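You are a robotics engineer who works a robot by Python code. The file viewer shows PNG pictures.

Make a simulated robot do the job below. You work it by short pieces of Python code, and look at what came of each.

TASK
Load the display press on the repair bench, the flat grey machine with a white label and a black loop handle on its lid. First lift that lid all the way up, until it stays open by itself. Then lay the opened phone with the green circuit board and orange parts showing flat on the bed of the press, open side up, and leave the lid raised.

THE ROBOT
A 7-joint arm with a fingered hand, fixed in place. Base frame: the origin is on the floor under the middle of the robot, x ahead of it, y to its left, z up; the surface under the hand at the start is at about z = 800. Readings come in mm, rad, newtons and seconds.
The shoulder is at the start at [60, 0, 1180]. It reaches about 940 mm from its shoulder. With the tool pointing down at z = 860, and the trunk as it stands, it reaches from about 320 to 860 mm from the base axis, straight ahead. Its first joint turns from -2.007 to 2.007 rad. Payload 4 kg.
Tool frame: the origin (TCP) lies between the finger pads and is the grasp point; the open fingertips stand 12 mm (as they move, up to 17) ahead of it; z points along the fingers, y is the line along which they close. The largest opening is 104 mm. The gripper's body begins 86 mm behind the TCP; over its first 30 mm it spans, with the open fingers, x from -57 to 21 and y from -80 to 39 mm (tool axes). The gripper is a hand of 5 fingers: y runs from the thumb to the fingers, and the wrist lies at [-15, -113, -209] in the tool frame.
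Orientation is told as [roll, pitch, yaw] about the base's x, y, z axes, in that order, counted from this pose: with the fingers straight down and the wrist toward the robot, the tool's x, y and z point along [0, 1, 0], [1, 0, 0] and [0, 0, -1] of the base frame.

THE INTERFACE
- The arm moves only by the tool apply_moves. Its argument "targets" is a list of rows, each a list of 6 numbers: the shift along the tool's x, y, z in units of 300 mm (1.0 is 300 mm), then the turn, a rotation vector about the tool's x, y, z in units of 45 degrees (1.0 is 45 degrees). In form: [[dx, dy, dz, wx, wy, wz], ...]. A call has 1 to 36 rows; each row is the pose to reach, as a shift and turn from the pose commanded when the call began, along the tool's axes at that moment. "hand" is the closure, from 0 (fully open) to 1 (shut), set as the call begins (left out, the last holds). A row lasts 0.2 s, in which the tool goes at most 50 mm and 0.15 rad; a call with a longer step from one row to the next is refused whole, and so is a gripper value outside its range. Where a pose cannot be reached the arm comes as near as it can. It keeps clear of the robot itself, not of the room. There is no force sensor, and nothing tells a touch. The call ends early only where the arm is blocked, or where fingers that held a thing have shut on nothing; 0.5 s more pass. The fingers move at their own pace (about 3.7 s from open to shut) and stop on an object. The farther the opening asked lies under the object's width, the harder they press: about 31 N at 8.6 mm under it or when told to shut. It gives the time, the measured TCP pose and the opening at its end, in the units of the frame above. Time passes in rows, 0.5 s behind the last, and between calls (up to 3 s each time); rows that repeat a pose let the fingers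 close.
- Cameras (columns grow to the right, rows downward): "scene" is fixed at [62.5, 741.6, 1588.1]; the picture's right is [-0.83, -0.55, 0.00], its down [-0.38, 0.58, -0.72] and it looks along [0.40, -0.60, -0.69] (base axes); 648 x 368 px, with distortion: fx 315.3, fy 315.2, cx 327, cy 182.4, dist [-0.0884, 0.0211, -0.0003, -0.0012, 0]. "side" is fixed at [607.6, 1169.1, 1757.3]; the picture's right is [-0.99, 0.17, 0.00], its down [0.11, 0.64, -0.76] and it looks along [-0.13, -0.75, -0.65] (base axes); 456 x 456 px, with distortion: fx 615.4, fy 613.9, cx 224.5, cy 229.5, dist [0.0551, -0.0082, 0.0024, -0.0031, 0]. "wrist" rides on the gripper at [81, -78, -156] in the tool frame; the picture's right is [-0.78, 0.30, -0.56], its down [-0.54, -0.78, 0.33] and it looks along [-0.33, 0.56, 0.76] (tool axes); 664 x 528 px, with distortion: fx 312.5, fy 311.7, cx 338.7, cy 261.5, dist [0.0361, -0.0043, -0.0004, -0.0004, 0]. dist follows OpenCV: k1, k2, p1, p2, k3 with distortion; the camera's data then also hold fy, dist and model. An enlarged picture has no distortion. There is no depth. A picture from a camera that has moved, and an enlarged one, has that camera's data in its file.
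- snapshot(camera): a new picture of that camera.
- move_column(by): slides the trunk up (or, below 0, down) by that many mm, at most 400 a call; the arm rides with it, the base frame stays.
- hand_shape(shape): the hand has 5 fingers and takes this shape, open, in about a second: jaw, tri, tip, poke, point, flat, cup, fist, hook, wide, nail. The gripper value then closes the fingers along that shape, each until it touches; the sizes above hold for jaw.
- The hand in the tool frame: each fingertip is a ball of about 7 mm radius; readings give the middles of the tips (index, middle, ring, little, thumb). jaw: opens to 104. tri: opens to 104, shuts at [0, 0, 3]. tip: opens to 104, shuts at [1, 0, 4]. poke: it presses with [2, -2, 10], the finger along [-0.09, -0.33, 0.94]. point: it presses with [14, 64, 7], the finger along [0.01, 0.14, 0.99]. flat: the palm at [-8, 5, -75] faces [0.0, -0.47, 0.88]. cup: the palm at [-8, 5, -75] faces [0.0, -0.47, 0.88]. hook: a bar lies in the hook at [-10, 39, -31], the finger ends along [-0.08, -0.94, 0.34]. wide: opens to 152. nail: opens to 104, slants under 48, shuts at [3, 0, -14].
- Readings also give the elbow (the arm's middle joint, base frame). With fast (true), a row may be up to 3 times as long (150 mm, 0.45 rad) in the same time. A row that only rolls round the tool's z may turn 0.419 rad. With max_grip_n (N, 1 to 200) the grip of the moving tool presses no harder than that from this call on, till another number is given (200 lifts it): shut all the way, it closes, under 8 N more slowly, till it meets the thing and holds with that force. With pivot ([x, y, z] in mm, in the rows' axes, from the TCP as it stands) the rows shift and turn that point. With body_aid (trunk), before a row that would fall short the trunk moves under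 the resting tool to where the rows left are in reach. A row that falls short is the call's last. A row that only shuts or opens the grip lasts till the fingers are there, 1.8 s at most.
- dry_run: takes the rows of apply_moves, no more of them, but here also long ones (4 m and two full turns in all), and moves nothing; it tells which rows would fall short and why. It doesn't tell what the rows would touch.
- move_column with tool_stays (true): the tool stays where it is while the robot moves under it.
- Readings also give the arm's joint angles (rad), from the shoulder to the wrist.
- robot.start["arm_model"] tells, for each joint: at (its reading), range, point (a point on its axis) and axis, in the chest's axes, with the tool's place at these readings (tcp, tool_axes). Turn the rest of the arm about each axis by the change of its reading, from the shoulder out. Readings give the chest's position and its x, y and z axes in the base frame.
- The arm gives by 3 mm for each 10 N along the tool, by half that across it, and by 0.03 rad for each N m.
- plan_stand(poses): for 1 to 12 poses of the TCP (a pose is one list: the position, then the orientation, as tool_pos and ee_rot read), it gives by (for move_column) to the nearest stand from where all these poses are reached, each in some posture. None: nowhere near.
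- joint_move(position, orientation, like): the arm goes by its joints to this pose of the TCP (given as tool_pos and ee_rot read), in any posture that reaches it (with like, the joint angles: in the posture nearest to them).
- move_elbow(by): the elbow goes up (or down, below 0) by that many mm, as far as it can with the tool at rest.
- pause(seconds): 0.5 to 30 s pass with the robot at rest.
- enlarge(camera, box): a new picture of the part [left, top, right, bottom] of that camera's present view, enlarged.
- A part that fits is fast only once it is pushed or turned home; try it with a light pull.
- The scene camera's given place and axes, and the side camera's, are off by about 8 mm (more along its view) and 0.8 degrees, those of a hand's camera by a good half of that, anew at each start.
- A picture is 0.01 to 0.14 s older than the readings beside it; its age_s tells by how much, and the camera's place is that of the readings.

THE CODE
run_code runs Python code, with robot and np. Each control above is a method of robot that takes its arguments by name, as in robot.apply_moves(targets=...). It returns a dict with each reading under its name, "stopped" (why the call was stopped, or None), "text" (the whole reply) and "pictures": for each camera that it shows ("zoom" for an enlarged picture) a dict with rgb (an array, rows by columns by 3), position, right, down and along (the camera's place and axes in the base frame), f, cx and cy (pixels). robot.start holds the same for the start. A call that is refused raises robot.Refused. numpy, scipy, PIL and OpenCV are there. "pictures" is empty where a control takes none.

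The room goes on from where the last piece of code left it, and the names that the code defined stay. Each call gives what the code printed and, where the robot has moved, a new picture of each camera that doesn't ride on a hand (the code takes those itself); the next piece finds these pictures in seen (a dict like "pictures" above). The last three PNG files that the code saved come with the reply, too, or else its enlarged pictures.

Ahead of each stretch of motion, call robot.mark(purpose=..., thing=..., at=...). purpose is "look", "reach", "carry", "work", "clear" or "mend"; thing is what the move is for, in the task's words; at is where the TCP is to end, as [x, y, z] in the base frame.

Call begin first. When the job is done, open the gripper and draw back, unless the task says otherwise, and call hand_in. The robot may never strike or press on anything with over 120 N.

Request:
begin()

```text
The code runs in /workdir/runs/start0.
time_s: 0.0
tool_pos: [488.0, -157.9, 1132.7]
ee_rot: [0.001, 0.0, -0.002]
gripper_width: 103.7
shape: jaw
fingertips: [[5.2, 57.8, 3.2], [-10.5, 59.6, 4.3], [-28.4, 58.9, 0.1], [-42.6, 57.4, -18.6], [0.0, -59.2, 1.5]]
joint angles: [0.609, 0.173, 0.117, 1.95, 0.579, 0.511, -0.935]
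elbow: [108.8, -34.7, 1524.2]
trunk travel left (down, up): [-760.0, 230.0]
chest position: [0.8, 0.3, 1180.9]
chest axes: [[1.0, -0.0002, -0.0009], [0.0002, 1.0, -0.0002], [0.0009, 0.0002, 1.0]]
at 0 s; pictures: scene, side
```

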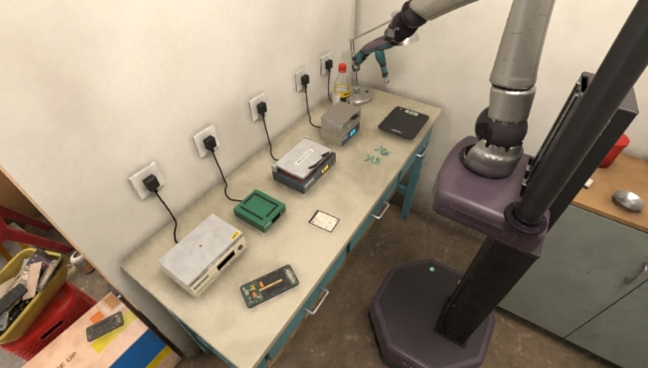

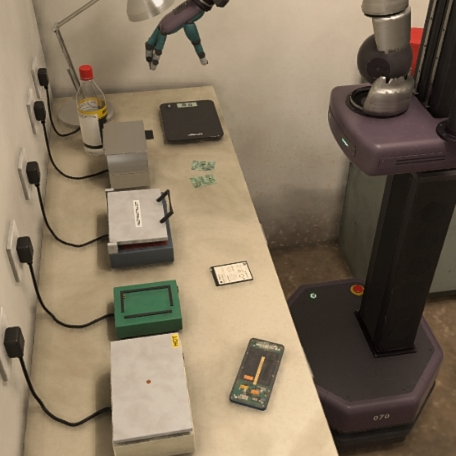

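```python
print(robot.start.keys())
print(robot.start['arm_model'])
for k,v in robot.start['pictures'].items():
    print(k,{a:b for a,b in v.items() if a!='rgb'})
z1=robot.enlarge(camera='side',box=[95,175,195,275])
z2=robot.enlarge(camera='scene',box=[260,125,350,205])
z3=robot.snapshot(camera='wrist')
from PIL import Image
for n,z in [('a',z1),('b',z2),('c',z3)]:
    for k,v in z['pictures'].items():
        print(k,{a:b for a,b in v.items() if a!='rgb'},v['rgb'].shape)
        Image.fromarray(v['rgb']).save(n+'.png')
```

```text
dict_keys(['stopped', 'text', 'time_s', 'tool_pos', 'ee_rot', 'gripper_width', 'shape', 'fingertips', 'joint angles', 'elbow', 'trunk travel left (down, up)', 'chest position', 'chest axes', 'pictures', 'arm_model'])
{'at': [0.60825, 0.17226, 0.11694, 1.94883, 0.5798, 0.51138, -0.93532], 'range': [[-1.95477, 1.95477], [-0.31416, 2.70526], [-2.56563, 2.56563], [0.03491, 2.6529], [-2.86234, 2.86234], [-2.00713, 2.00713], [-3.00197, 3.00197]], 'point': [[59.0, -0.2, -99.8], [58.9, -0.2, 0.2], [73.6, -10.5, 103.6], [107.8, -34.5, 345.0], [192.6, -78.7, 286.7], [372.7, -172.6, 162.6], [414.8, -172.6, 106.7]], 'axis': [[0.0009, 0.0002, -1.0], [0.5715, 0.8206, 0.0007], [0.1397, -0.0981, 0.9853], [0.4733, 0.8807, 0.0206], [0.7568, -0.3945, -0.5212], [0.643, 0.5931, 0.4846], [0.6022, -0.0005, -0.7983]], 'slides': [False, False, False, False, False, False, False], 'tcp': [486.3, -157.7, -46.6], 'tool_axes': [[0.0008, 1.0, -0.0001], [1.0, -0.0008, 0.0005], [0.0005, -0.0001, -1.0]]}
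scene {'position': array([  62.5,  741.6, 1588.1]), 'right': array([-0.835 , -0.5502,  0.    ]), 'down': array([-0.3813,  0.5787, -0.7209]), 'along': array([ 0.3967, -0.602 , -0.693 ]), 'f': 315.3, 'cx': 327.0, 'cy': 182.4, 'fy': 315.2, 'dist': array([-0.0884,  0.0211, -0.0003, -0.0012,  0.    ]), 'model': 'radial', 'age_s': 0.021}
wrist {'position': array([ 411. ,  -76.3, 1288.3]), 'right': array([ 0.2948, -0.7765,  0.5569]), 'down': array([-0.7782, -0.5334, -0.3316]), 'along': array([ 0.5546, -0.3355, -0.7614]), 'f': 312.5, 'cx': 338.7, 'cy': 261.5, 'fy': 311.7, 'dist': array([ 0.0361, -0.0043, -0.0004, -0.0004,  0.    ]), 'model': 'radial', 'age_s': 0.035}
side {'position': array([ 607.6, 1169.1, 1757.3]), 'right': array([-0.9851,  0.1722,  0.    ]), 'down': array([ 0.1113,  0.6367, -0.763 ]), 'along': array([-0.1314, -0.7516, -0.6464]), 'f': 615.4, 'cx': 224.5, 'cy': 229.5, 'fy': 613.9, 'dist': array([ 0.0551, -0.0082,  0.0024, -0.0031,  0.    ]), 'model': 'radial', 'age_s': 0.051}
zoom {'position': array([ 607.6, 1169.1, 1757.3]), 'right': array([-0.9851,  0.1722,  0.    ]), 'down': array([ 0.1113,  0.6367, -0.763 ]), 'along': array([-0.1314, -0.7516, -0.6464]), 'f': 2802.0, 'cx': 588.4, 'cy': 248.6, 'age_s': 0.051} (456, 456, 3)
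zoom {'position': array([  62.5,  741.6, 1588.1]), 'right': array([-0.835 , -0.5502,  0.    ]), 'down': array([-0.3813,  0.5787, -0.7209]), 'along': array([ 0.3967, -0.602 , -0.693 ]), 'f': 1458.0, 'cx': 426.5, 'cy': 267.0, 'age_s': 0.021} (372, 648, 3)
wrist {'position': array([ 411. ,  -76.3, 1288.3]), 'right': array([ 0.2948, -0.7765,  0.5569]), 'down': array([-0.7782, -0.5334, -0.3316]), 'along': array([ 0.5546, -0.3355, -0.7614]), 'f': 312.5, 'cx': 338.7, 'cy': 261.5, 'fy': 311.7, 'dist': array([ 0.0361, -0.0043, -0.0004, -0.0004,  0.    ]), 'model': 'radial', 'age_s': 0.035} (528, 664, 3)
at 0 s; pictures: a.png, b.png, c.png
```

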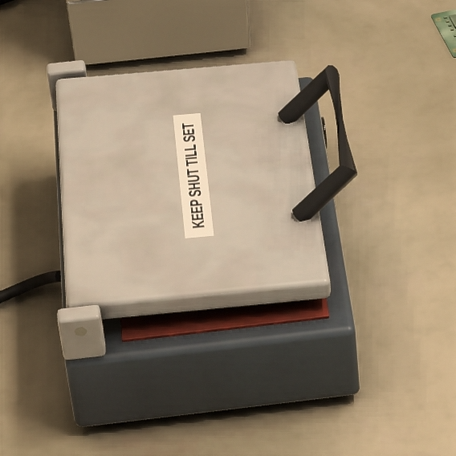

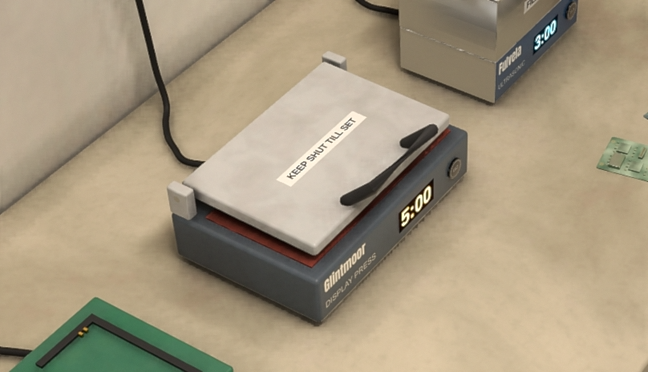

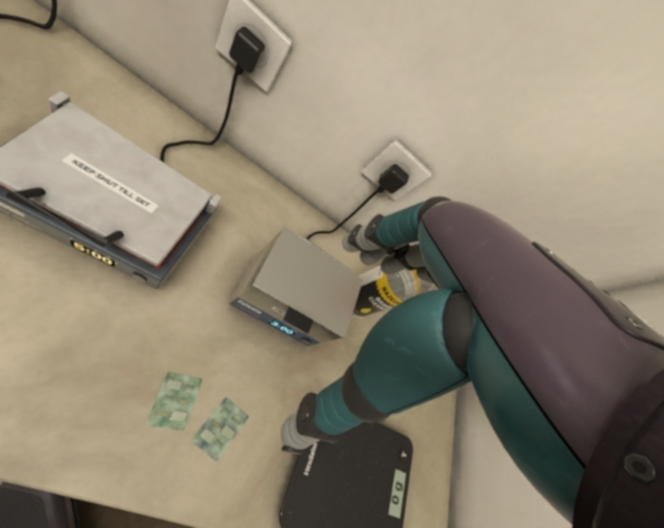

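```python
import cv2
from scipy.spatial.transform import Rotation as Rot
def zoom(cam,box,name=None):
    z=robot.enlarge(camera=cam,box=box)['pictures']['zoom']
    if name: Image.fromarray(z['rgb']).save(name+'.png')
    return z
def ray(p,u,v):
    if 'dist' in p:
        K=np.array([[p['f'],0,p['cx']],[0,p.get('fy',p['f']),p['cy']],[0,0,1]])
        x,y=cv2.undistortPoints(np.array([[[u,v]]],float),K,np.array(p['dist']))[0,0]
    else:
        x=(u-p['cx'])/p['f'];y=(v-p['cy'])/p['f']
    d=x*p['right']+y*p['down']+p['along']
    return np.array(p['position'],float),d/np.linalg.norm(d)
def tri(*obs):
    A=np.zeros((3,3));b=np.zeros(3);rs=[ray(*o) for o in obs]
    for o,d in rs:
        M=np.eye(3)-np.outer(d,d);A+=M;b+=M@o
    P=np.linalg.solve(A,b)
    return P.round(1),[round(float(np.linalg.norm(np.cross(P-o,d))),1) for o,d in rs]
def onz(p,u,v,z):
    o,d=ray(p,u,v);return (o+d*(z-o[2])/d[2]).round(1)
def proj(p,P):
    q=np.array(P,float)-p['position']
    c=np.array([q@p['right'],q@p['down'],q@p['along']])
    if 'dist' in p:
        K=np.array([[p['f'],0,p['cx']],[0,p.get('fy',p['f']),p['cy']],[0,0,1]])
        return cv2.projectPoints(c[None],np.zeros(3),np.zeros(3),K,np.array(p['dist']))[0][0,0]
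    return np.array([p['cx']+p['f']*c[0]/c[2],p['cy']+p['f']*c[1]/c[2]])
def save2(z,name,s=2):
    im=Image.fromarray(z['rgb']);im.resize((im.width*s,im.height*s),Image.LANCZOS).save(name+'.png')
A_side=z1['pictures']['zoom'];A_scene=z2['pictures']['zoom'];W0=z3['pictures']['wrist']
A_w=zoom('wrist',[0,70,280,310])
save2(A_side,'a');save2(A_scene,'b');save2(A_w,'c')
print(A_w['rgb'].shape)
```

```text
(524, 664, 3)
at 0 s; pictures: a.png, b.png, c.png
```

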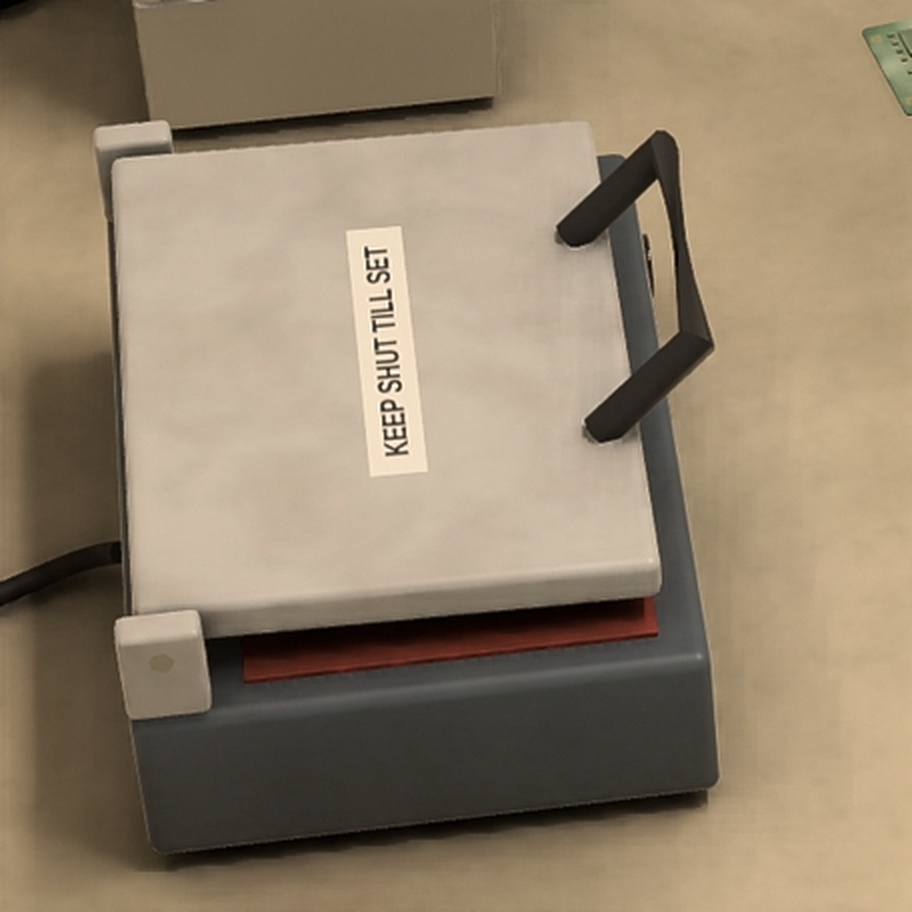

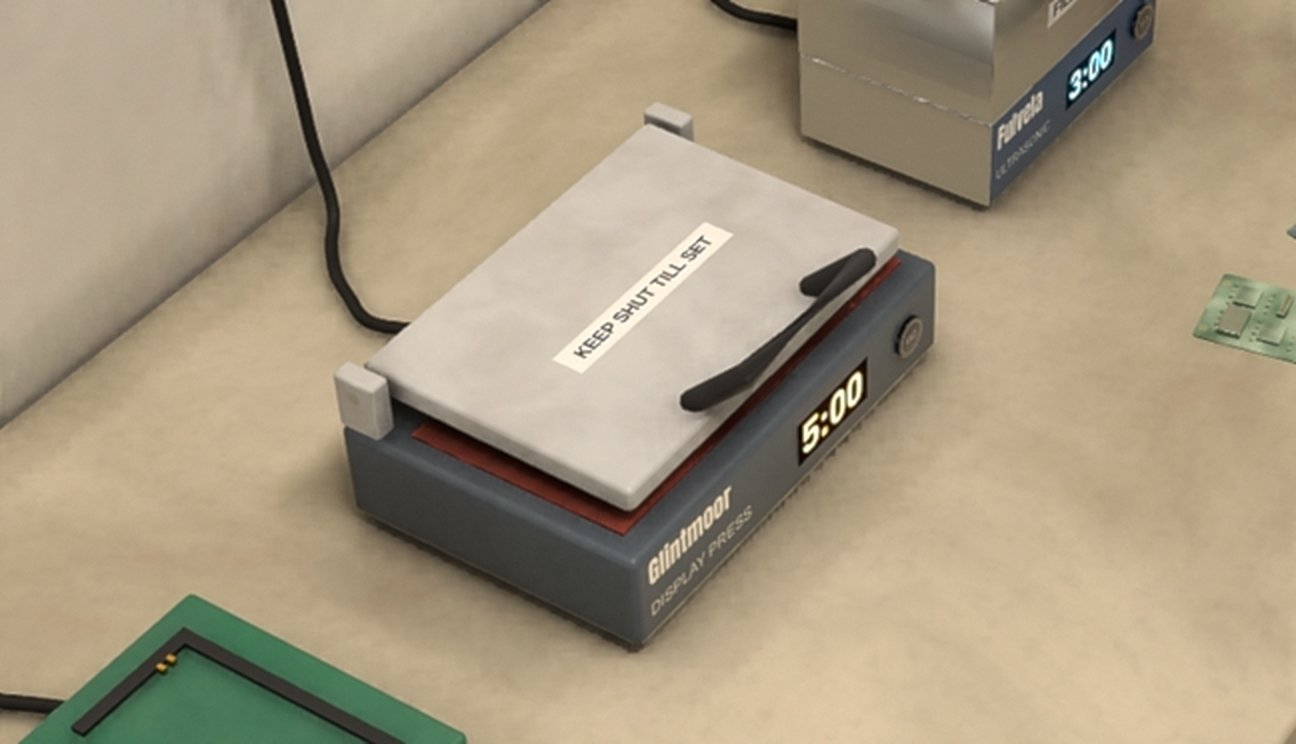

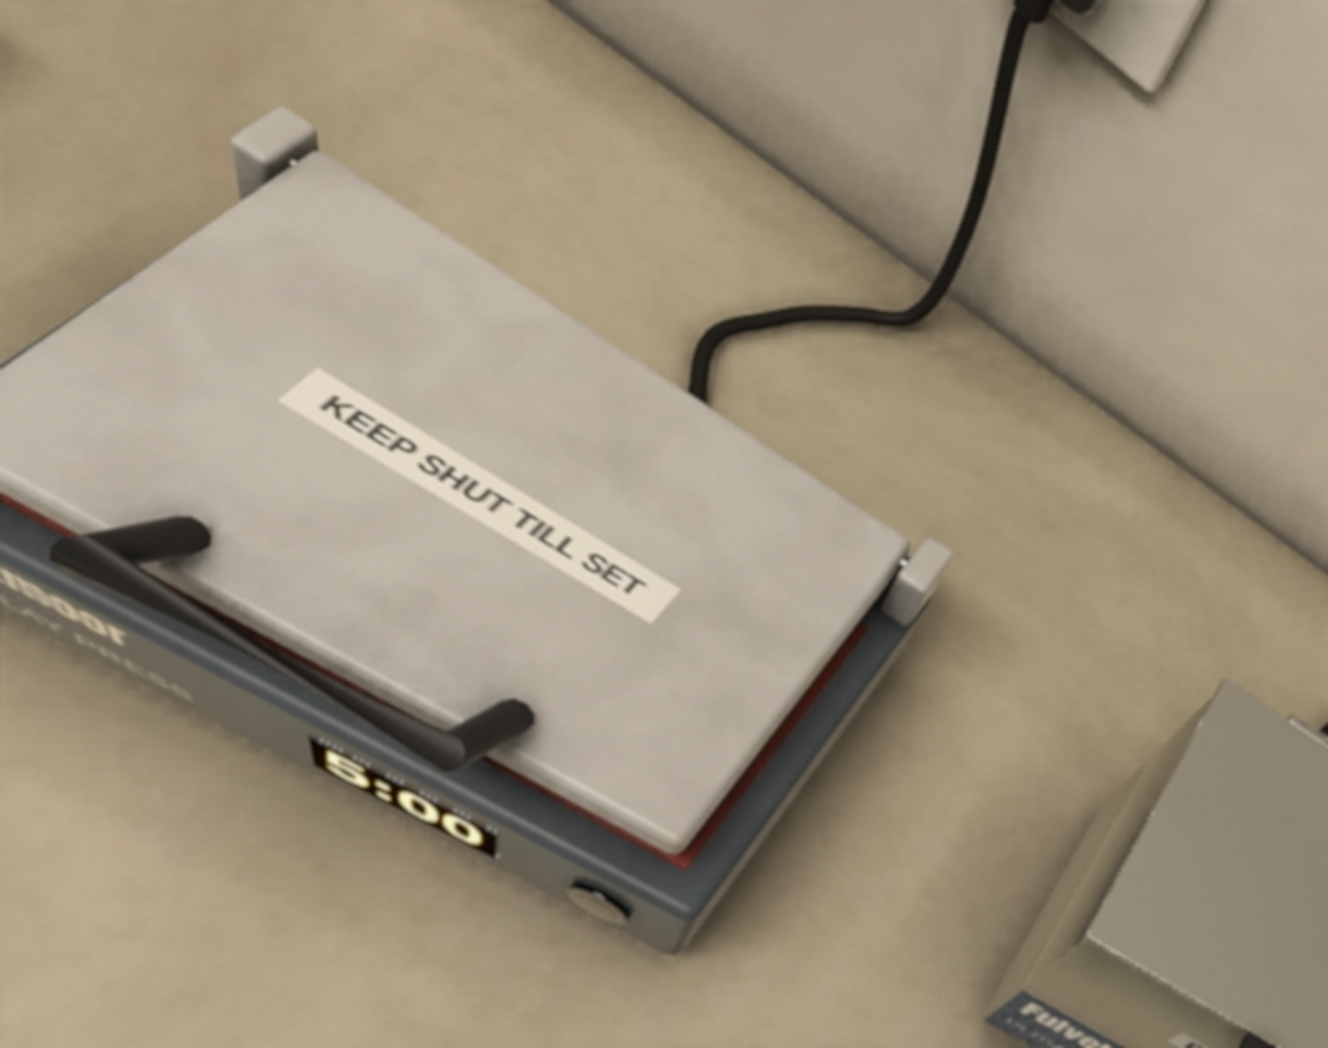

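```python
def h(p,uv): return (p,(uv[0]-.5)/2,(uv[1]-.5)/2)
F={
'lab_w-':((346,230),(705,222),(680,590)),
'lab_f-':((401,226),(734,234),(653,623)),
'lab_f+':((428,471),(581,373),(278,401)),
'lab_w+':((370,476),(552,359),(318,367)),
'lid_f-':((592,122),(897,232),(682,840)),
'lid_f+':((657,562),(632,492),None),
'lid_w-':((114,160),(648,124),(905,541)),
'lid_w+':(None,(367,365),(318,152)),
'foot-':((573,236),(810,286),(517,715)),
'foot+':((603,430),(692,400),(192,537)),
'cor-':((664,143),(864,259),(452,752)),
'cor+':((699,342),(748,376),(68,549)),
'pin+':((162,662),(353,400),None),
'bed_f+':((657,631),(626,534),None),
'bed_w+':((245,680),(413,435),None),
'bed_f-':(None,(902,263),(686,866)),
'base_top_f+':((706,657),(638,562),None),
'base_bot_f+':((718,785),(640,648),None),
'base_top_f-':((622,157),(934,264),(692,915)),
'base_bot_f-':(None,(935,343),(678,952)),
}
for k,v in F.items():
    obs=[h(p,uv) for p,uv in zip((A_side,A_scene,A_w),v) if uv]
    print(k,*tri(*obs), ' | side+scene', tri(*obs[:2])[0] if len(obs)==3 else '')
P_side=zoom('side',[215,330,295,415]);P_scene=zoom('scene',[230,255,310,315])
save2(P_side,'a');save2(P_scene,'b')
```

```text
lab_w- [620.7   4.5 876.4] [1.1, 2.6, 1.8]  | side+scene [620.9   1.4 873.5]
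lab_f- [607.    4.1 875.9] [0.8, 2.6, 2.2]  | side+scene [606.8   1.4 873.2]
lab_f+ [606.6 104.6 876. ] [1.3, 2.8, 1.8]  | side+scene [606.9 101.4 872.8]
lab_w+ [620.6 104.7 876.6] [1.3, 3.1, 2.1]  | side+scene [621.  100.9 872.8]
lid_f- [555.5 -36.3 872.8] [1.5, 2.3, 2.9]  | side+scene [553.9 -35.9 872.7]
lid_f+ [554.8 140.  868.5] [1.6, 1.6]  | side+scene 
lid_w- [678.2 -35.1 877.2] [1.4, 2.8, 1.7]  | side+scene [679.  -39.4 873.4]
lid_w+ [676.9 145.8 876.2] [3.2, 3.2]  | side+scene 
foot- [563.9  14.  874.7] [0.5, 2.1, 2.1]  | side+scene [563.4  11.9 872.7]
foot+ [563.4  93.7 874.6] [0.6, 2.3, 2.0]  | side+scene [563.2  90.9 871.9]
cor- [538.6  13.6 899.8] [1.5, 2.5, 1.8]  | side+scene [538.1  12.2 898.5]
cor+ [537.3  95.7 900.5] [1.4, 3.4, 2.3]  | side+scene [537.9  89.8 895.1]
pin+ [673.9 155.  867. ] [2.2, 2.2]  | side+scene 
bed_f+ [556.2 143.4 849.3] [1.6, 1.6]  | side+scene 
bed_w+ [655.9 144.5 849.7] [1.7, 1.7]  | side+scene 
bed_f- [557.  -40.3 852.5] [2.5, 2.5]  | side+scene 
base_top_f+ [545.4 151.  846.4] [1.2, 1.2]  | side+scene 
base_bot_f+ [544.7 154.2 805.6] [2.0, 2.0]  | side+scene 
base_top_f- [546.3 -49.2 851.1] [0.7, 2.0, 1.8]  | side+scene [546.  -51.7 848.9]
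base_bot_f- [546.6 -50.  808.2] [2.7, 2.7]  | side+scene
at 0 s; pictures: a.png, b.png
```

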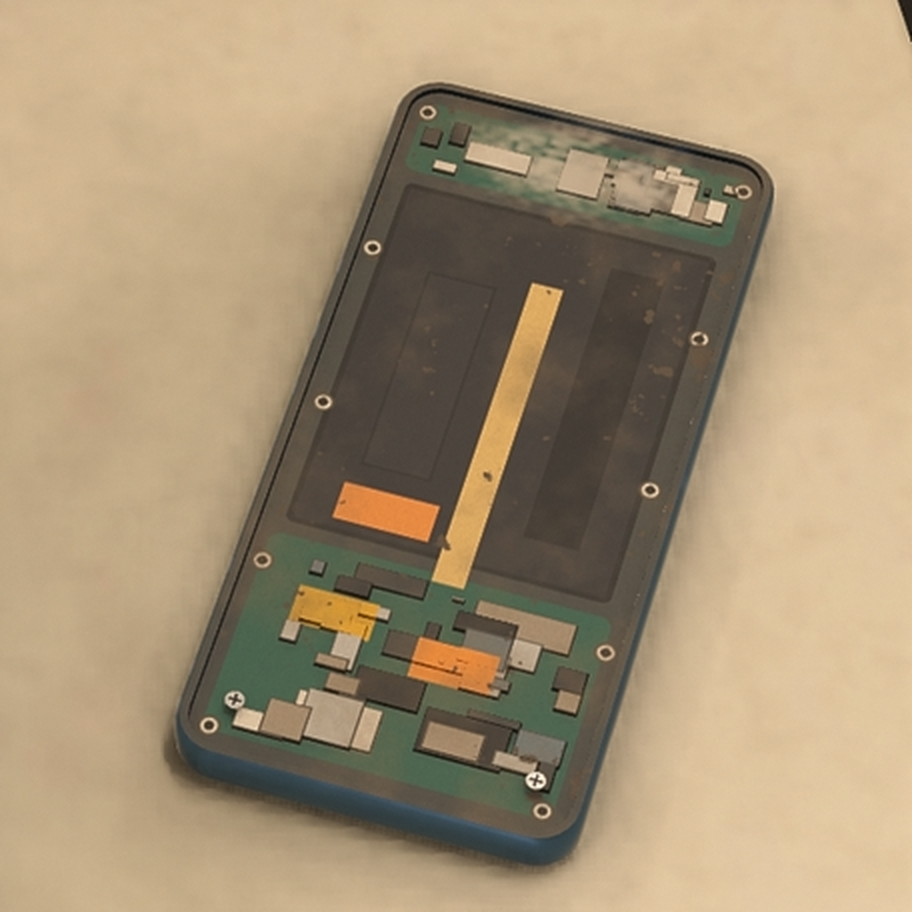

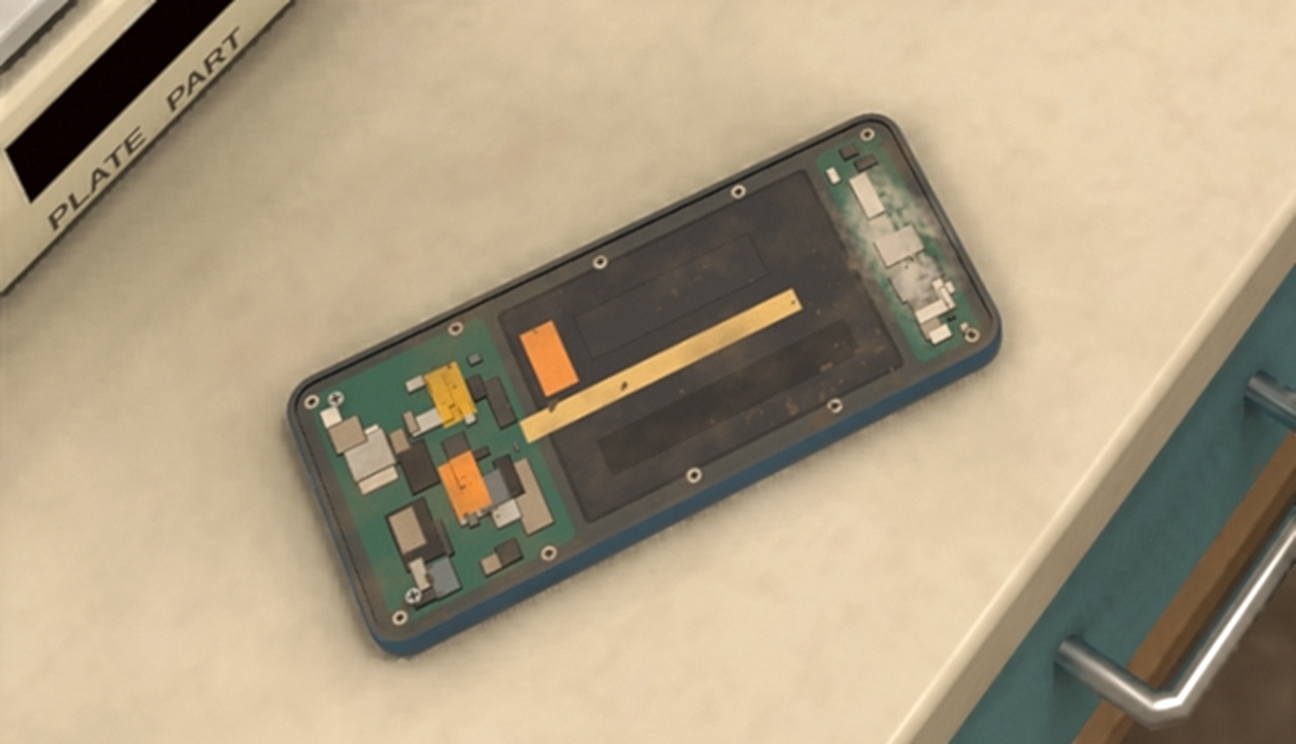

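```python
G={
's1':((428,112),(867,134)),
's2':((743,191),(971,334)),
's3':((373,247),(738,191)),
's4':((699,339),(835,405)),
's5':((323,402),(600,261)),
's6':((650,490),(694,475)),
's7':((262,560),(456,328)),
's8':((605,652),(548,553)),
's9':((208,725),(311,401)),
's10':((542,811),(400,617)),
'x1':((234,699),(336,398)),
'x2':((535,780),(413,595)),
}
for k,v in G.items():
    print(k,*tri(h(P_side,v[0]),h(P_scene,v[1])))
H_side=zoom('side',[135,0,225,90]);H_scene=zoom('scene',[335,25,425,95])
save2(H_side,'a');save2(H_scene,'b')
H_w=zoom('wrist',[250,180,500,480]);save2(H_w,'c')
```

```text
s1 [417.4 405.5 804. ] [1.5, 1.5]
s2 [365.3 433.1 804.3] [1.3, 1.3]
s3 [433.3 433.8 803.7] [1.5, 1.5]
s4 [380.6 463.2 803.4] [1.3, 1.3]
s5 [448.6 465.  803. ] [1.5, 1.5]
s6 [396.5 493.  803. ] [1.4, 1.4]
s7 [465.2 495.5 802.4] [1.6, 1.6]
s8 [411.5 524.  802.8] [1.6, 1.6]
s9 [480.3 526.4 802.2] [1.7, 1.7]
s10 [428.7 552.  802.1] [1.5, 1.5]
x1 [475.2 523.3 803.8] [1.7, 1.7]
x2 [428.9 547.4 804. ] [1.6, 1.6]
at 0 s; pictures: a.png, b.png, c.png
```

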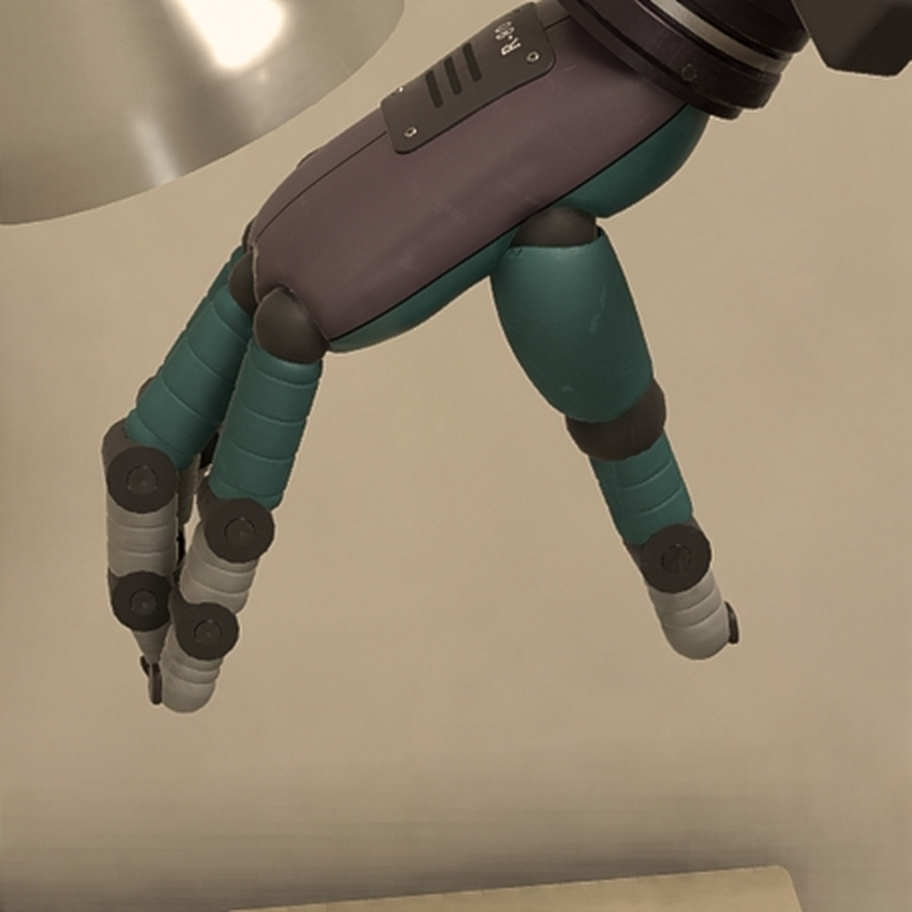

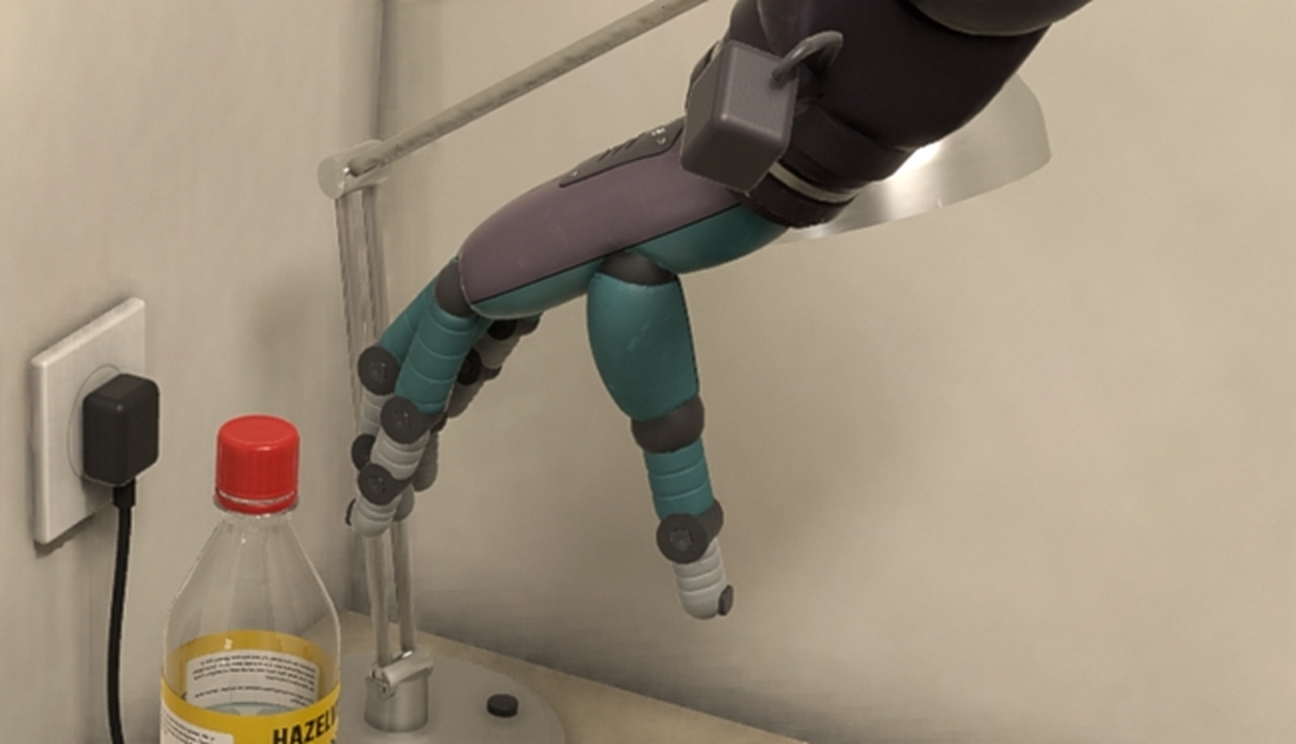

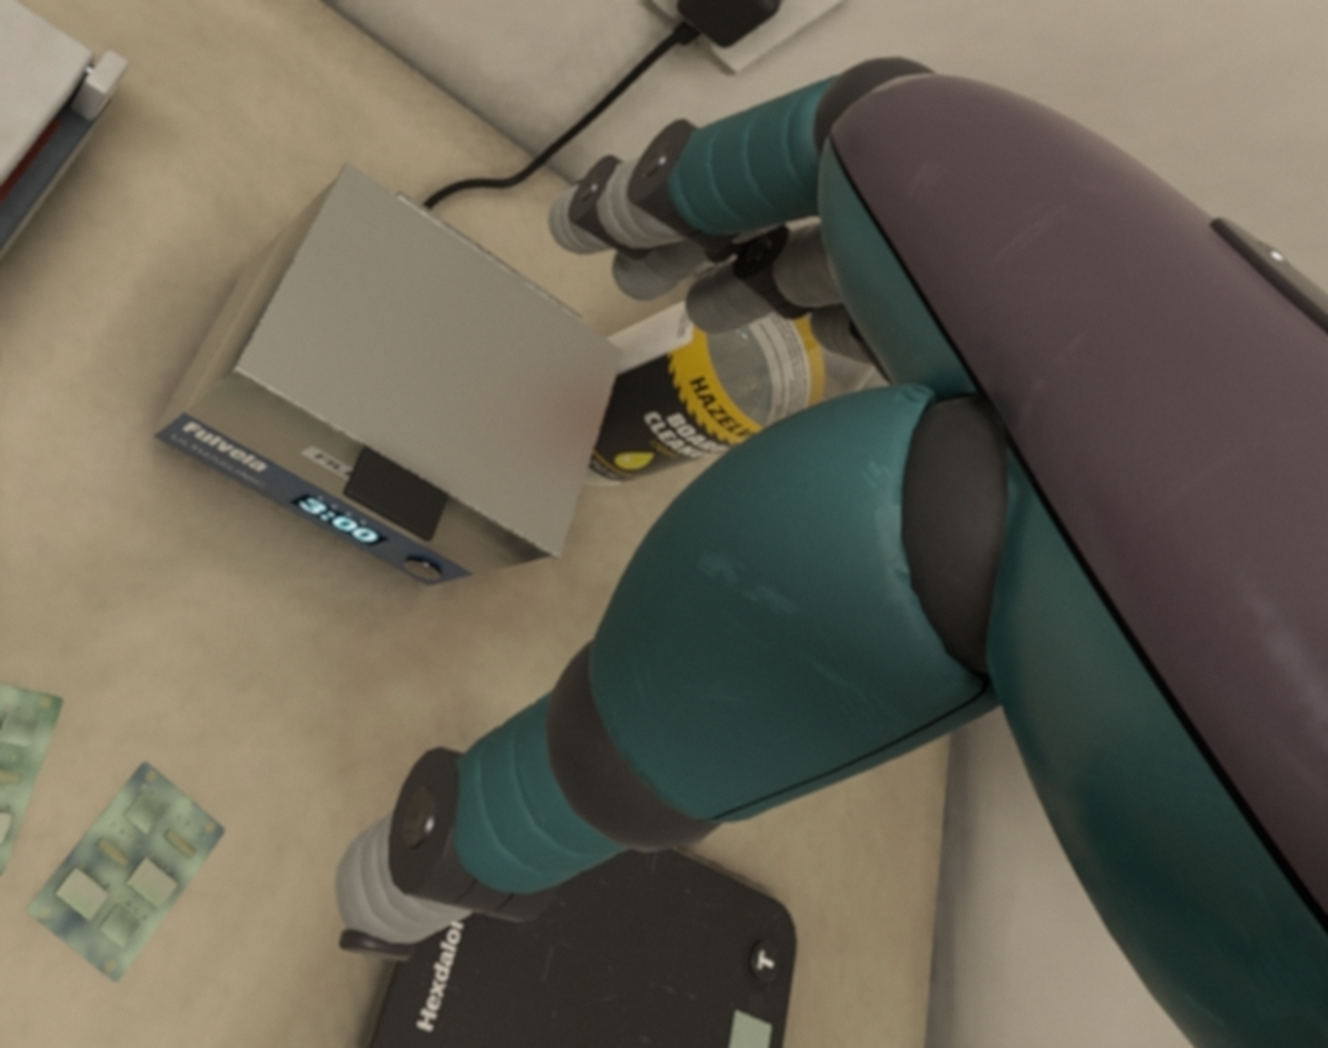

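```python
from scipy.optimize import least_squares
R0=np.array([[0,1,0],[1,0,0],[0,0,-1.]]).T
def Rof(rpy): return Rot.from_euler('xyz',rpy).as_matrix()@R0
def rpyof(R): return Rot.from_matrix(R@R0.T).as_euler('xyz')
st=robot.start
def tips(s): return np.array(s['tool_pos'])+np.array(s['fingertips'])@Rof(s['ee_rot']).T
CAM={'side':0,'scene':1,'wrist':2}
def corr(p,cam,x=None):
    x=CX if x is None else x
    e=x[6*CAM[cam]:6*CAM[cam]+6]
    M=np.array([p['right'],p['down'],p['along']]).T
    M2=M@Rot.from_rotvec(e[3:]).as_matrix()
    q=dict(p);q['position']=p['position']+M@e[:3];q['right'],q['down'],q['along']=M2.T
    return q
OBS=[] # name, cam, pic, u,v, sigma_px
KNOWN={}
def add(name,cam,p,uv,s=1.0,scale=2): OBS.append((name,cam,p,(uv[0]+.5)/scale-.5,(uv[1]+.5)/scale-.5,s))
for k,v in F.items():
    for cam,p,uv in zip(('side','scene','wrist'),(A_side,A_scene,A_w),v):
        if uv and not (k=='cor+' and cam=='scene'): add(k,cam,p,uv,0.6 if k.startswith('lab') else (1.0 if k.startswith('bed') or k.startswith('pin') else 2.5))
for k,v in G.items():
    add(k,'side',P_side,v[0],.6);add(k,'scene',P_scene,v[1],.6)
T=tips(st)
for n,i in (('th0',4),('ix0',0),('mi0',1),('ri0',2)): KNOWN[n]=T[i]
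add('th0','side',H_side,(697,627),2);add('ix0','side',H_side,(187,686),2)
add('th0','scene',H_scene,(703,597),1.5);add('ix0','scene',H_scene,(372,517),1.5)
add('th0','wrist',H_w,(390,888),4);add('ix0','wrist',H_w,(580,222),3);add('mi0','wrist',H_w,(645,268),3);add('ri0','wrist',H_w,(720,300),3)
LEVEL=[['s%d'%i for i in range(1,11)],['lab_w-','lab_f-','lab_f+','lab_w+'],['bed_f+','bed_w+','bed_f-']]
CX=np.zeros(18)
def BA(verbose=True):
    global CX,PT
    names=sorted({o[0] for o in OBS});idx={n:i for i,n in enumerate(names)}
    P0=[]
    for n in names:
        if n in KNOWN:P0.append(KNOWN[n])
        else:P0.append(tri(*[(corr(o[2],o[1]),o[3],o[4]) for o in OBS if o[0]==n])[0])
    sig=np.array([5,5,8,.008,.008,.008]*2+[3,3,4,.005,.005,.005])
    pics={id(o[2]):(o[2],o[1]) for o in OBS}
    def res(x):
        P=x[18:].reshape(-1,3);r=[x[:18]/sig]
        cp={k:corr(p,c,x) for k,(p,c) in pics.items()}
        for n,c,p,u,v,s in OBS: r.append((proj(cp[id(p)],P[idx[n]])-[u,v])/s)
        for n in KNOWN:
            if n in idx: r.append((P[idx[n]]-KNOWN[n])/1.0)
        for L in LEVEL:
            z=np.array([P[idx[n]][2] for n in L]);r.append((z-z.mean())/.2)
        return np.concatenate(r)
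    x0=np.concatenate([CX,np.ravel(P0)])
    s=least_squares(res,x0,x_scale=np.concatenate([sig,np.ones(len(x0)-18)*3]),loss='soft_l1',f_scale=2)
    CX=s.x[:18];PT={n:s.x[18:].reshape(-1,3)[idx[n]] for n in names}
    cov=np.linalg.inv(s.jac.T@s.jac);sd=np.sqrt(np.diag(cov))[18:].reshape(-1,3)
    print('cost',s.cost,len(s.fun)-len(x0));print((CX/sig).round(2).reshape(3,6))
    if verbose:
        for n in names: print(n,PT[n].round(1),sd[idx[n]].round(1))
BA()
```

```text
cost 11.159243187514658 85
[[ 0.41  0.27 -0.11  0.02 -0.58 -0.08]
 [-0.12 -1.31 -0.2  -0.32 -0.39  0.68]
 [ 0.4   0.02  1.25 -0.46  0.51  0.39]]
base_bot_f+ [549.8 154.7 807.4] [1.9 3.6 3.8]
base_bot_f- [551.5 -53.5 806.9] [2.1 2.  3.7]
base_top_f+ [550.3 151.5 847.8] [1.9 3.5 3.5]
base_top_f- [551.3 -52.7 848.8] [1.6 1.9 2.5]
bed_f+ [561.1 144.2 851.3] [1.5 1.8 2. ]
bed_f- [561.8 -43.9 851.3] [1.4 1.5 2. ]
bed_w+ [660.9 144.9 851.3] [1.7 1.9 2. ]
cor+ [542.8  92.9 898.3] [1.6 1.8 2.1]
cor- [543.4   9.9 897.9] [1.5 1.7 2.1]
foot+ [568.5  90.2 872.1] [1.6 1.8 2.2]
foot- [568.9  10.4 872.4] [1.6 1.8 2.2]
ix0 [ 545.8 -152.3 1129.5] [0.8 0.9 0.8]
lab_f+ [611.9 101.  873.8] [1.5 1.7 1.8]
lab_f- [6.122e+02 5.000e-01 8.738e+02] [1.4 1.5 1.8]
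lab_w+ [626.1 101.1 874. ] [1.5 1.7 1.8]
lab_w- [6.260e+02 7.000e-01 8.739e+02] [1.4 1.5 1.8]
lid_f+ [559.7 140.3 869.9] [1.8 3.5 3.4]
lid_f- [560.4 -40.2 870.7] [1.6 1.8 2.3]
lid_w+ [683.2 141.8 874.4] [2.3 2.1 2.8]
lid_w- [683.9 -39.  874.6] [1.9 2.  2.4]
mi0 [ 547.4 -168.9 1128.4] [0.9 0.9 0.9]
pin+ [678.8 155.5 869. ] [1.8 2.1 2.2]
ri0 [ 547.3 -186.2 1132.8] [0.9 0.9 0.9]
s1 [422.1 407.2 807. ] [2.  2.6 2.4]
s10 [433.3 554.4 806.9] [2.3 3.  2.4]
s2 [370.1 434.6 807. ] [2.1 2.7 2.4]
s3 [438.  435.6 807. ] [2.1 2.6 2.4]
s4 [385.4 465.1 806.9] [2.2 2.7 2.4]
s5 [453.2 467.2 807. ] [2.1 2.7 2.4]
s6 [401.2 495.1 807. ] [2.2 2.8 2.4]
s7 [469.7 497.8 806.9] [2.2 2.8 2.4]
s8 [416.2 526.1 807. ] [2.3 2.9 2.4]
s9 [484.7 528.8 807. ] [2.3 2.9 2.4]
th0 [ 428.3 -157.9 1130.9] [0.8 0.8 0.8]
x1 [479.7 525.6 808.5] [2.2 2.9 2.4]
x2 [433.5 549.6 808.6] [2.3 3.  2.5]
at 0 s; pictures: none, as the robot has not moved
```

```python
B_side=zoom('side',[10,140,130,260]);B_scene=zoom('scene',[235,80,345,170]);B_w=zoom('wrist',[130,0,350,190])
save2(B_side,'a');save2(B_scene,'b');save2(B_w,'c')
```

```text
at 0 s; pictures: a.png, b.png, c.png
```

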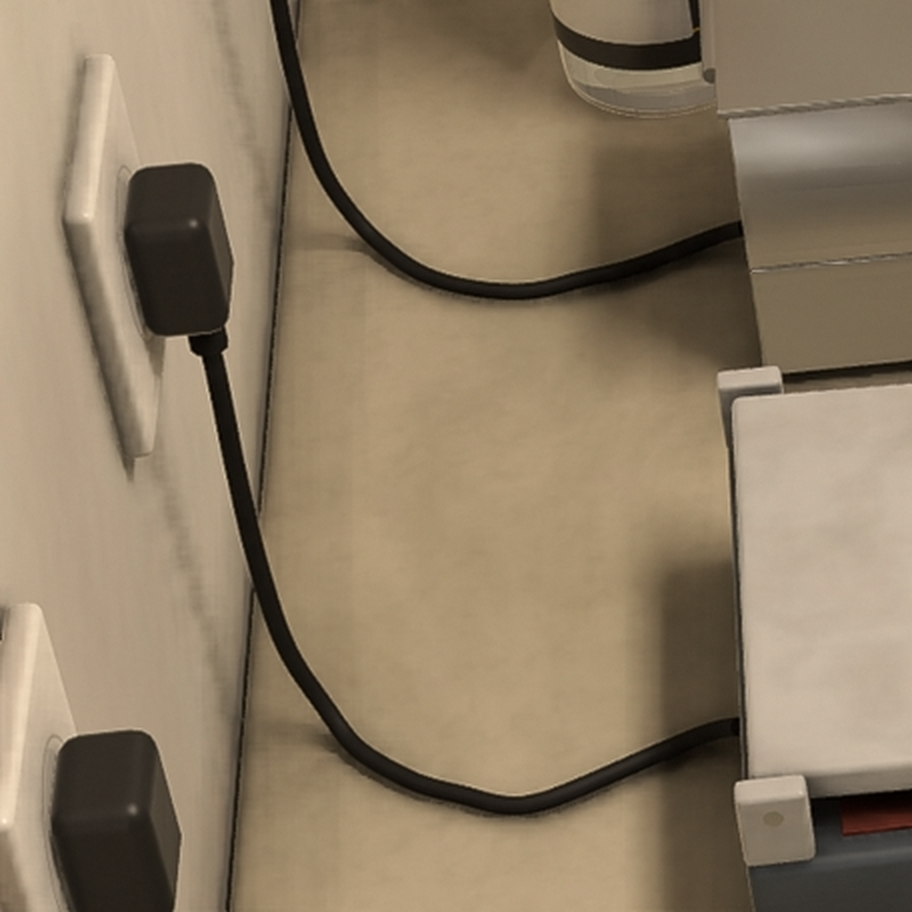

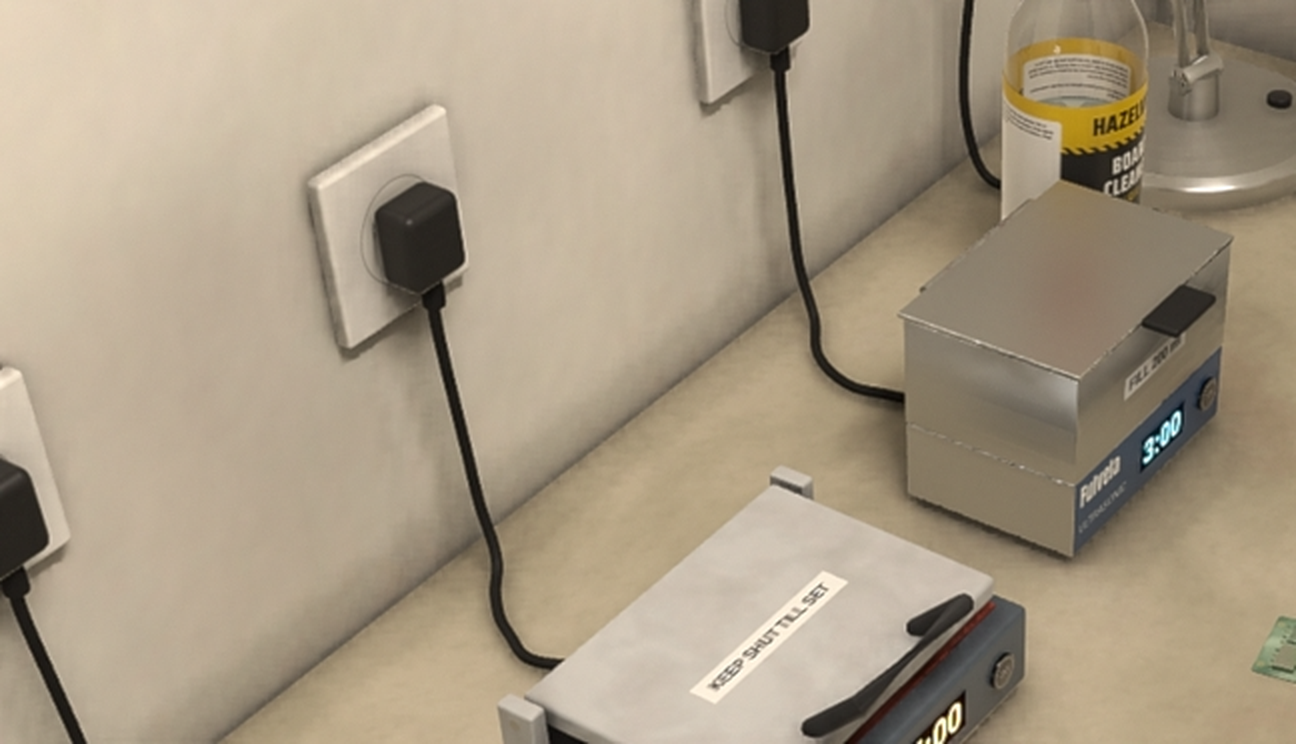

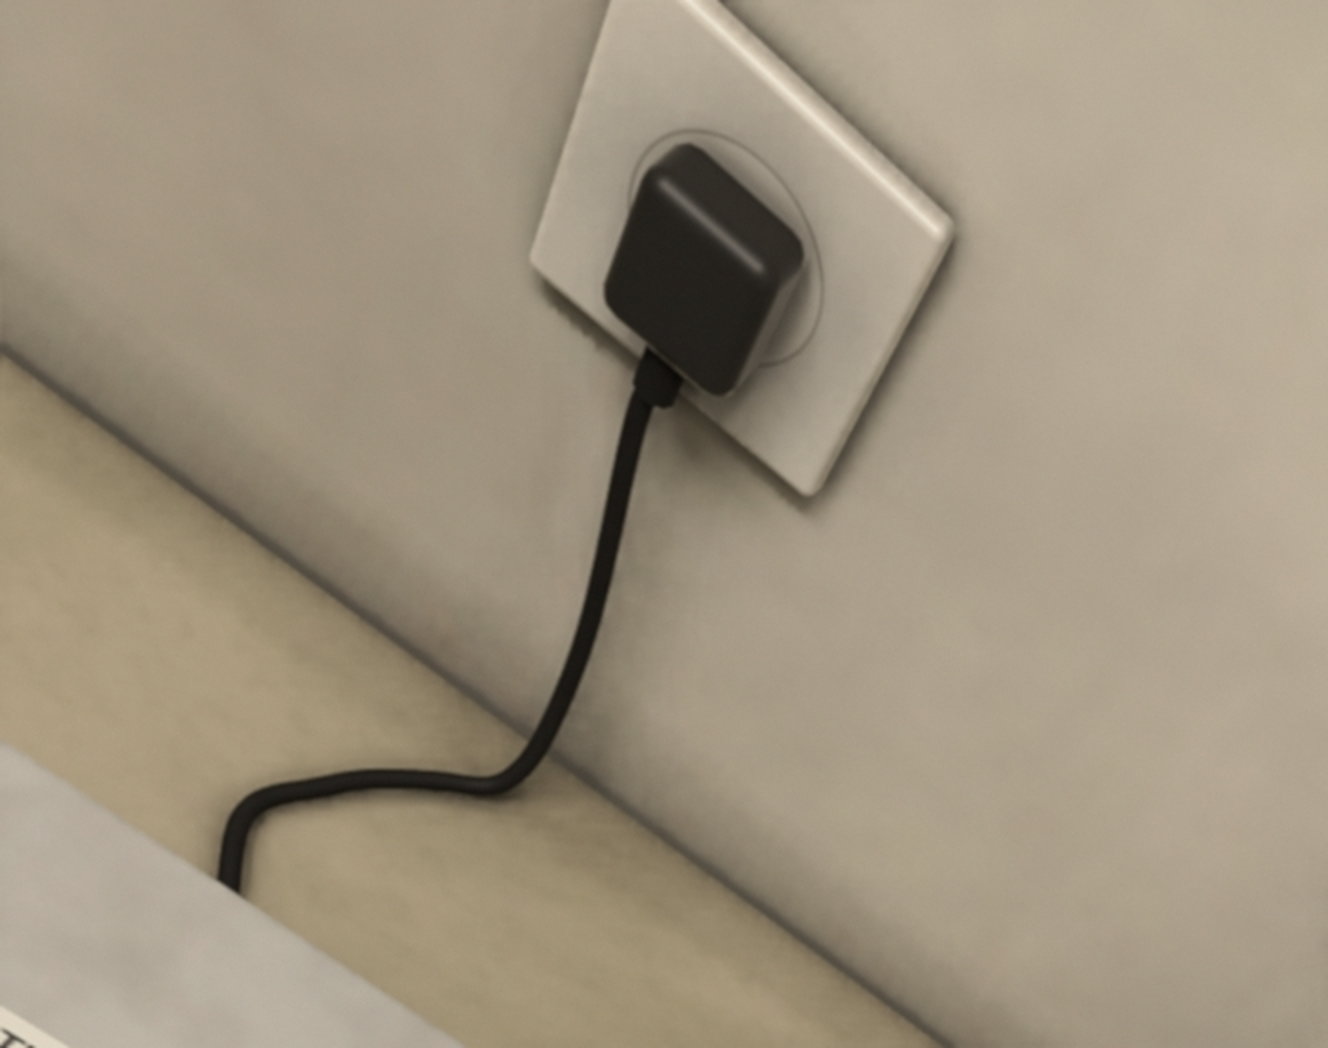

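```python
def ct(*o): return tri(*[h(corr(p,c),uv) for c,p,uv in o])
print('plug top front +y',ct(('side',B_side,(196,224)),('scene',B_scene,(398,233)),('wrist',B_w,(660,182))))
print('plate top -y',ct(('side',B_side,(108,57)),('scene',B_scene,(442,107)),('wrist',B_w,(945,232))))
print('plate bot +y',ct(('side',B_side,(150,454)),('scene',B_scene,(349,347)),('wrist',B_w,(531,262))))
print('cable low',ct(('side',B_side,(515,803)),('wrist',B_w,(250,800))))
print('ultra top f+',ct(('scene',B_scene,(1077,376)),('wrist',H_w,(236,370))))
print('ultra bot f+',ct(('scene',B_scene,(1073,556)),('wrist',H_w,(157,435))))
print('pcb corner',ct(('scene',A_scene,(1193,333)),('side',A_side,(910,115))),ct(('scene',A_scene,(1226,274)),('side',A_side,(863,28)),('wrist',H_w,(62,699))))
# motion helpers
cmd={'p':np.array(st['tool_pos'],float),'R':Rof(st['ee_rot'])}
def Rt(tilt,yaw=0,roll=0): return Rof(np.radians([roll,-tilt,yaw]))
print(Rt(45).round(2))
def rows(poses,c=None):
    c=c or cmd
    return [list(map(float,np.concatenate([c['R'].T@(np.array(p)-c['p'])/300,Rot.from_matrix(c['R'].T@R).as_rotvec()/(np.pi/4)]))) for p,R in poses]
HG=np.array([679.,0,868.]);BAR=np.array([543.,0,898.])
def bar(a,y=60):
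    v=Rot.from_euler('y',a,degrees=True).apply(BAR-HG)+HG;v[1]=y;return v
for a in (0,45,90,100,110,120):print(a,bar(a).round(1))
for t0,t1 in ((45,-20),(60,-15),(30,-10),(30,-30)):
    ps=[(bar(0)-60*Rt(t0)[:,2],Rt(t0))]+[(bar(a),Rt(t0+(t1-t0)*a/110)) for a in range(0,121,10)]
    print(t0,t1,robot.dry_run(targets=rows(ps))['text'])
```

```text
plug top front +y (array([ 821.2,   36.3, 1006.3]), [2.9, 3.7, 1.7])
plate top -y (array([ 843. ,  -19.6, 1032.1]), [0.9, 0.7, 0.3])
plate bot +y (array([842. ,  62.2, 950.7]), [0.6, 0.6, 0.3])
cable low (array([760.9,  62.8, 805.2]), [1.1, 1.1])
ultra top f+ (array([ 579.2, -144. ,  914.4]), [1.2, 1.2])
ultra bot f+ (array([ 580.9, -146.5,  806.4]), [0.0, 0.0])
pcb corner (array([ 465.5, -121.7,  802.5]), [0.5, 0.5]) (array([ 472.8, -165.3,  802.3]), [0.2, 0.6, 0.5])
[[ 0.    0.71  0.71]
 [ 1.    0.    0.  ]
 [ 0.    0.71 -0.71]]
0 [543.  60. 898.]
45 [604.   60.  985.4]
90 [ 709.   60. 1004.]
100 [732.2  60.  996.7]
110 [753.7  60.  985.5]
120 [773.   60.  970.8]
45 -20 every row is in reach
fingertips at the last pose, as now bent (base frame): [[823.0, 67.0, 943.0], [823.0, 50.0, 942.0], [825.0, 33.0, 945.0], [832.0, 18.0, 963.0], [718.0, 61.0, 995.0]]
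60 -15 every row is in reach
fingertips at the last pose, as now bent (base frame): [[825.0, 67.0, 947.0], [825.0, 50.0, 945.0], [827.0, 33.0, 949.0], [832.0, 18.0, 968.0], [716.0, 61.0, 991.0]]
30 -10 every row is in reach
fingertips at the last pose, as now bent (base frame): [[828.0, 67.0, 954.0], [828.0, 50.0, 953.0], [829.0, 33.0, 957.0], [832.0, 18.0, 976.0], [714.0, 60.0, 983.0]]
30 -30 would fall short: row 14 (row 14: joint 4 at its end (1 is at the shoulder); short by 25.0 mm and 0.105 rad; no clear posture reaches the last pose from here; it does with the tool turned by [0.297, -0.367, -0.209] rad about the base axes; with body_aid the robot looks for a place from which the rows are in reach)
fingertips at the last pose, as now bent (base frame): [[817.0, 67.0, 935.0], [818.0, 50.0, 934.0], [820.0, 33.0, 937.0], [829.0, 18.0, 953.0], [723.0, 61.0, 1004.0]]
at 0 s; pictures: scene, side
```

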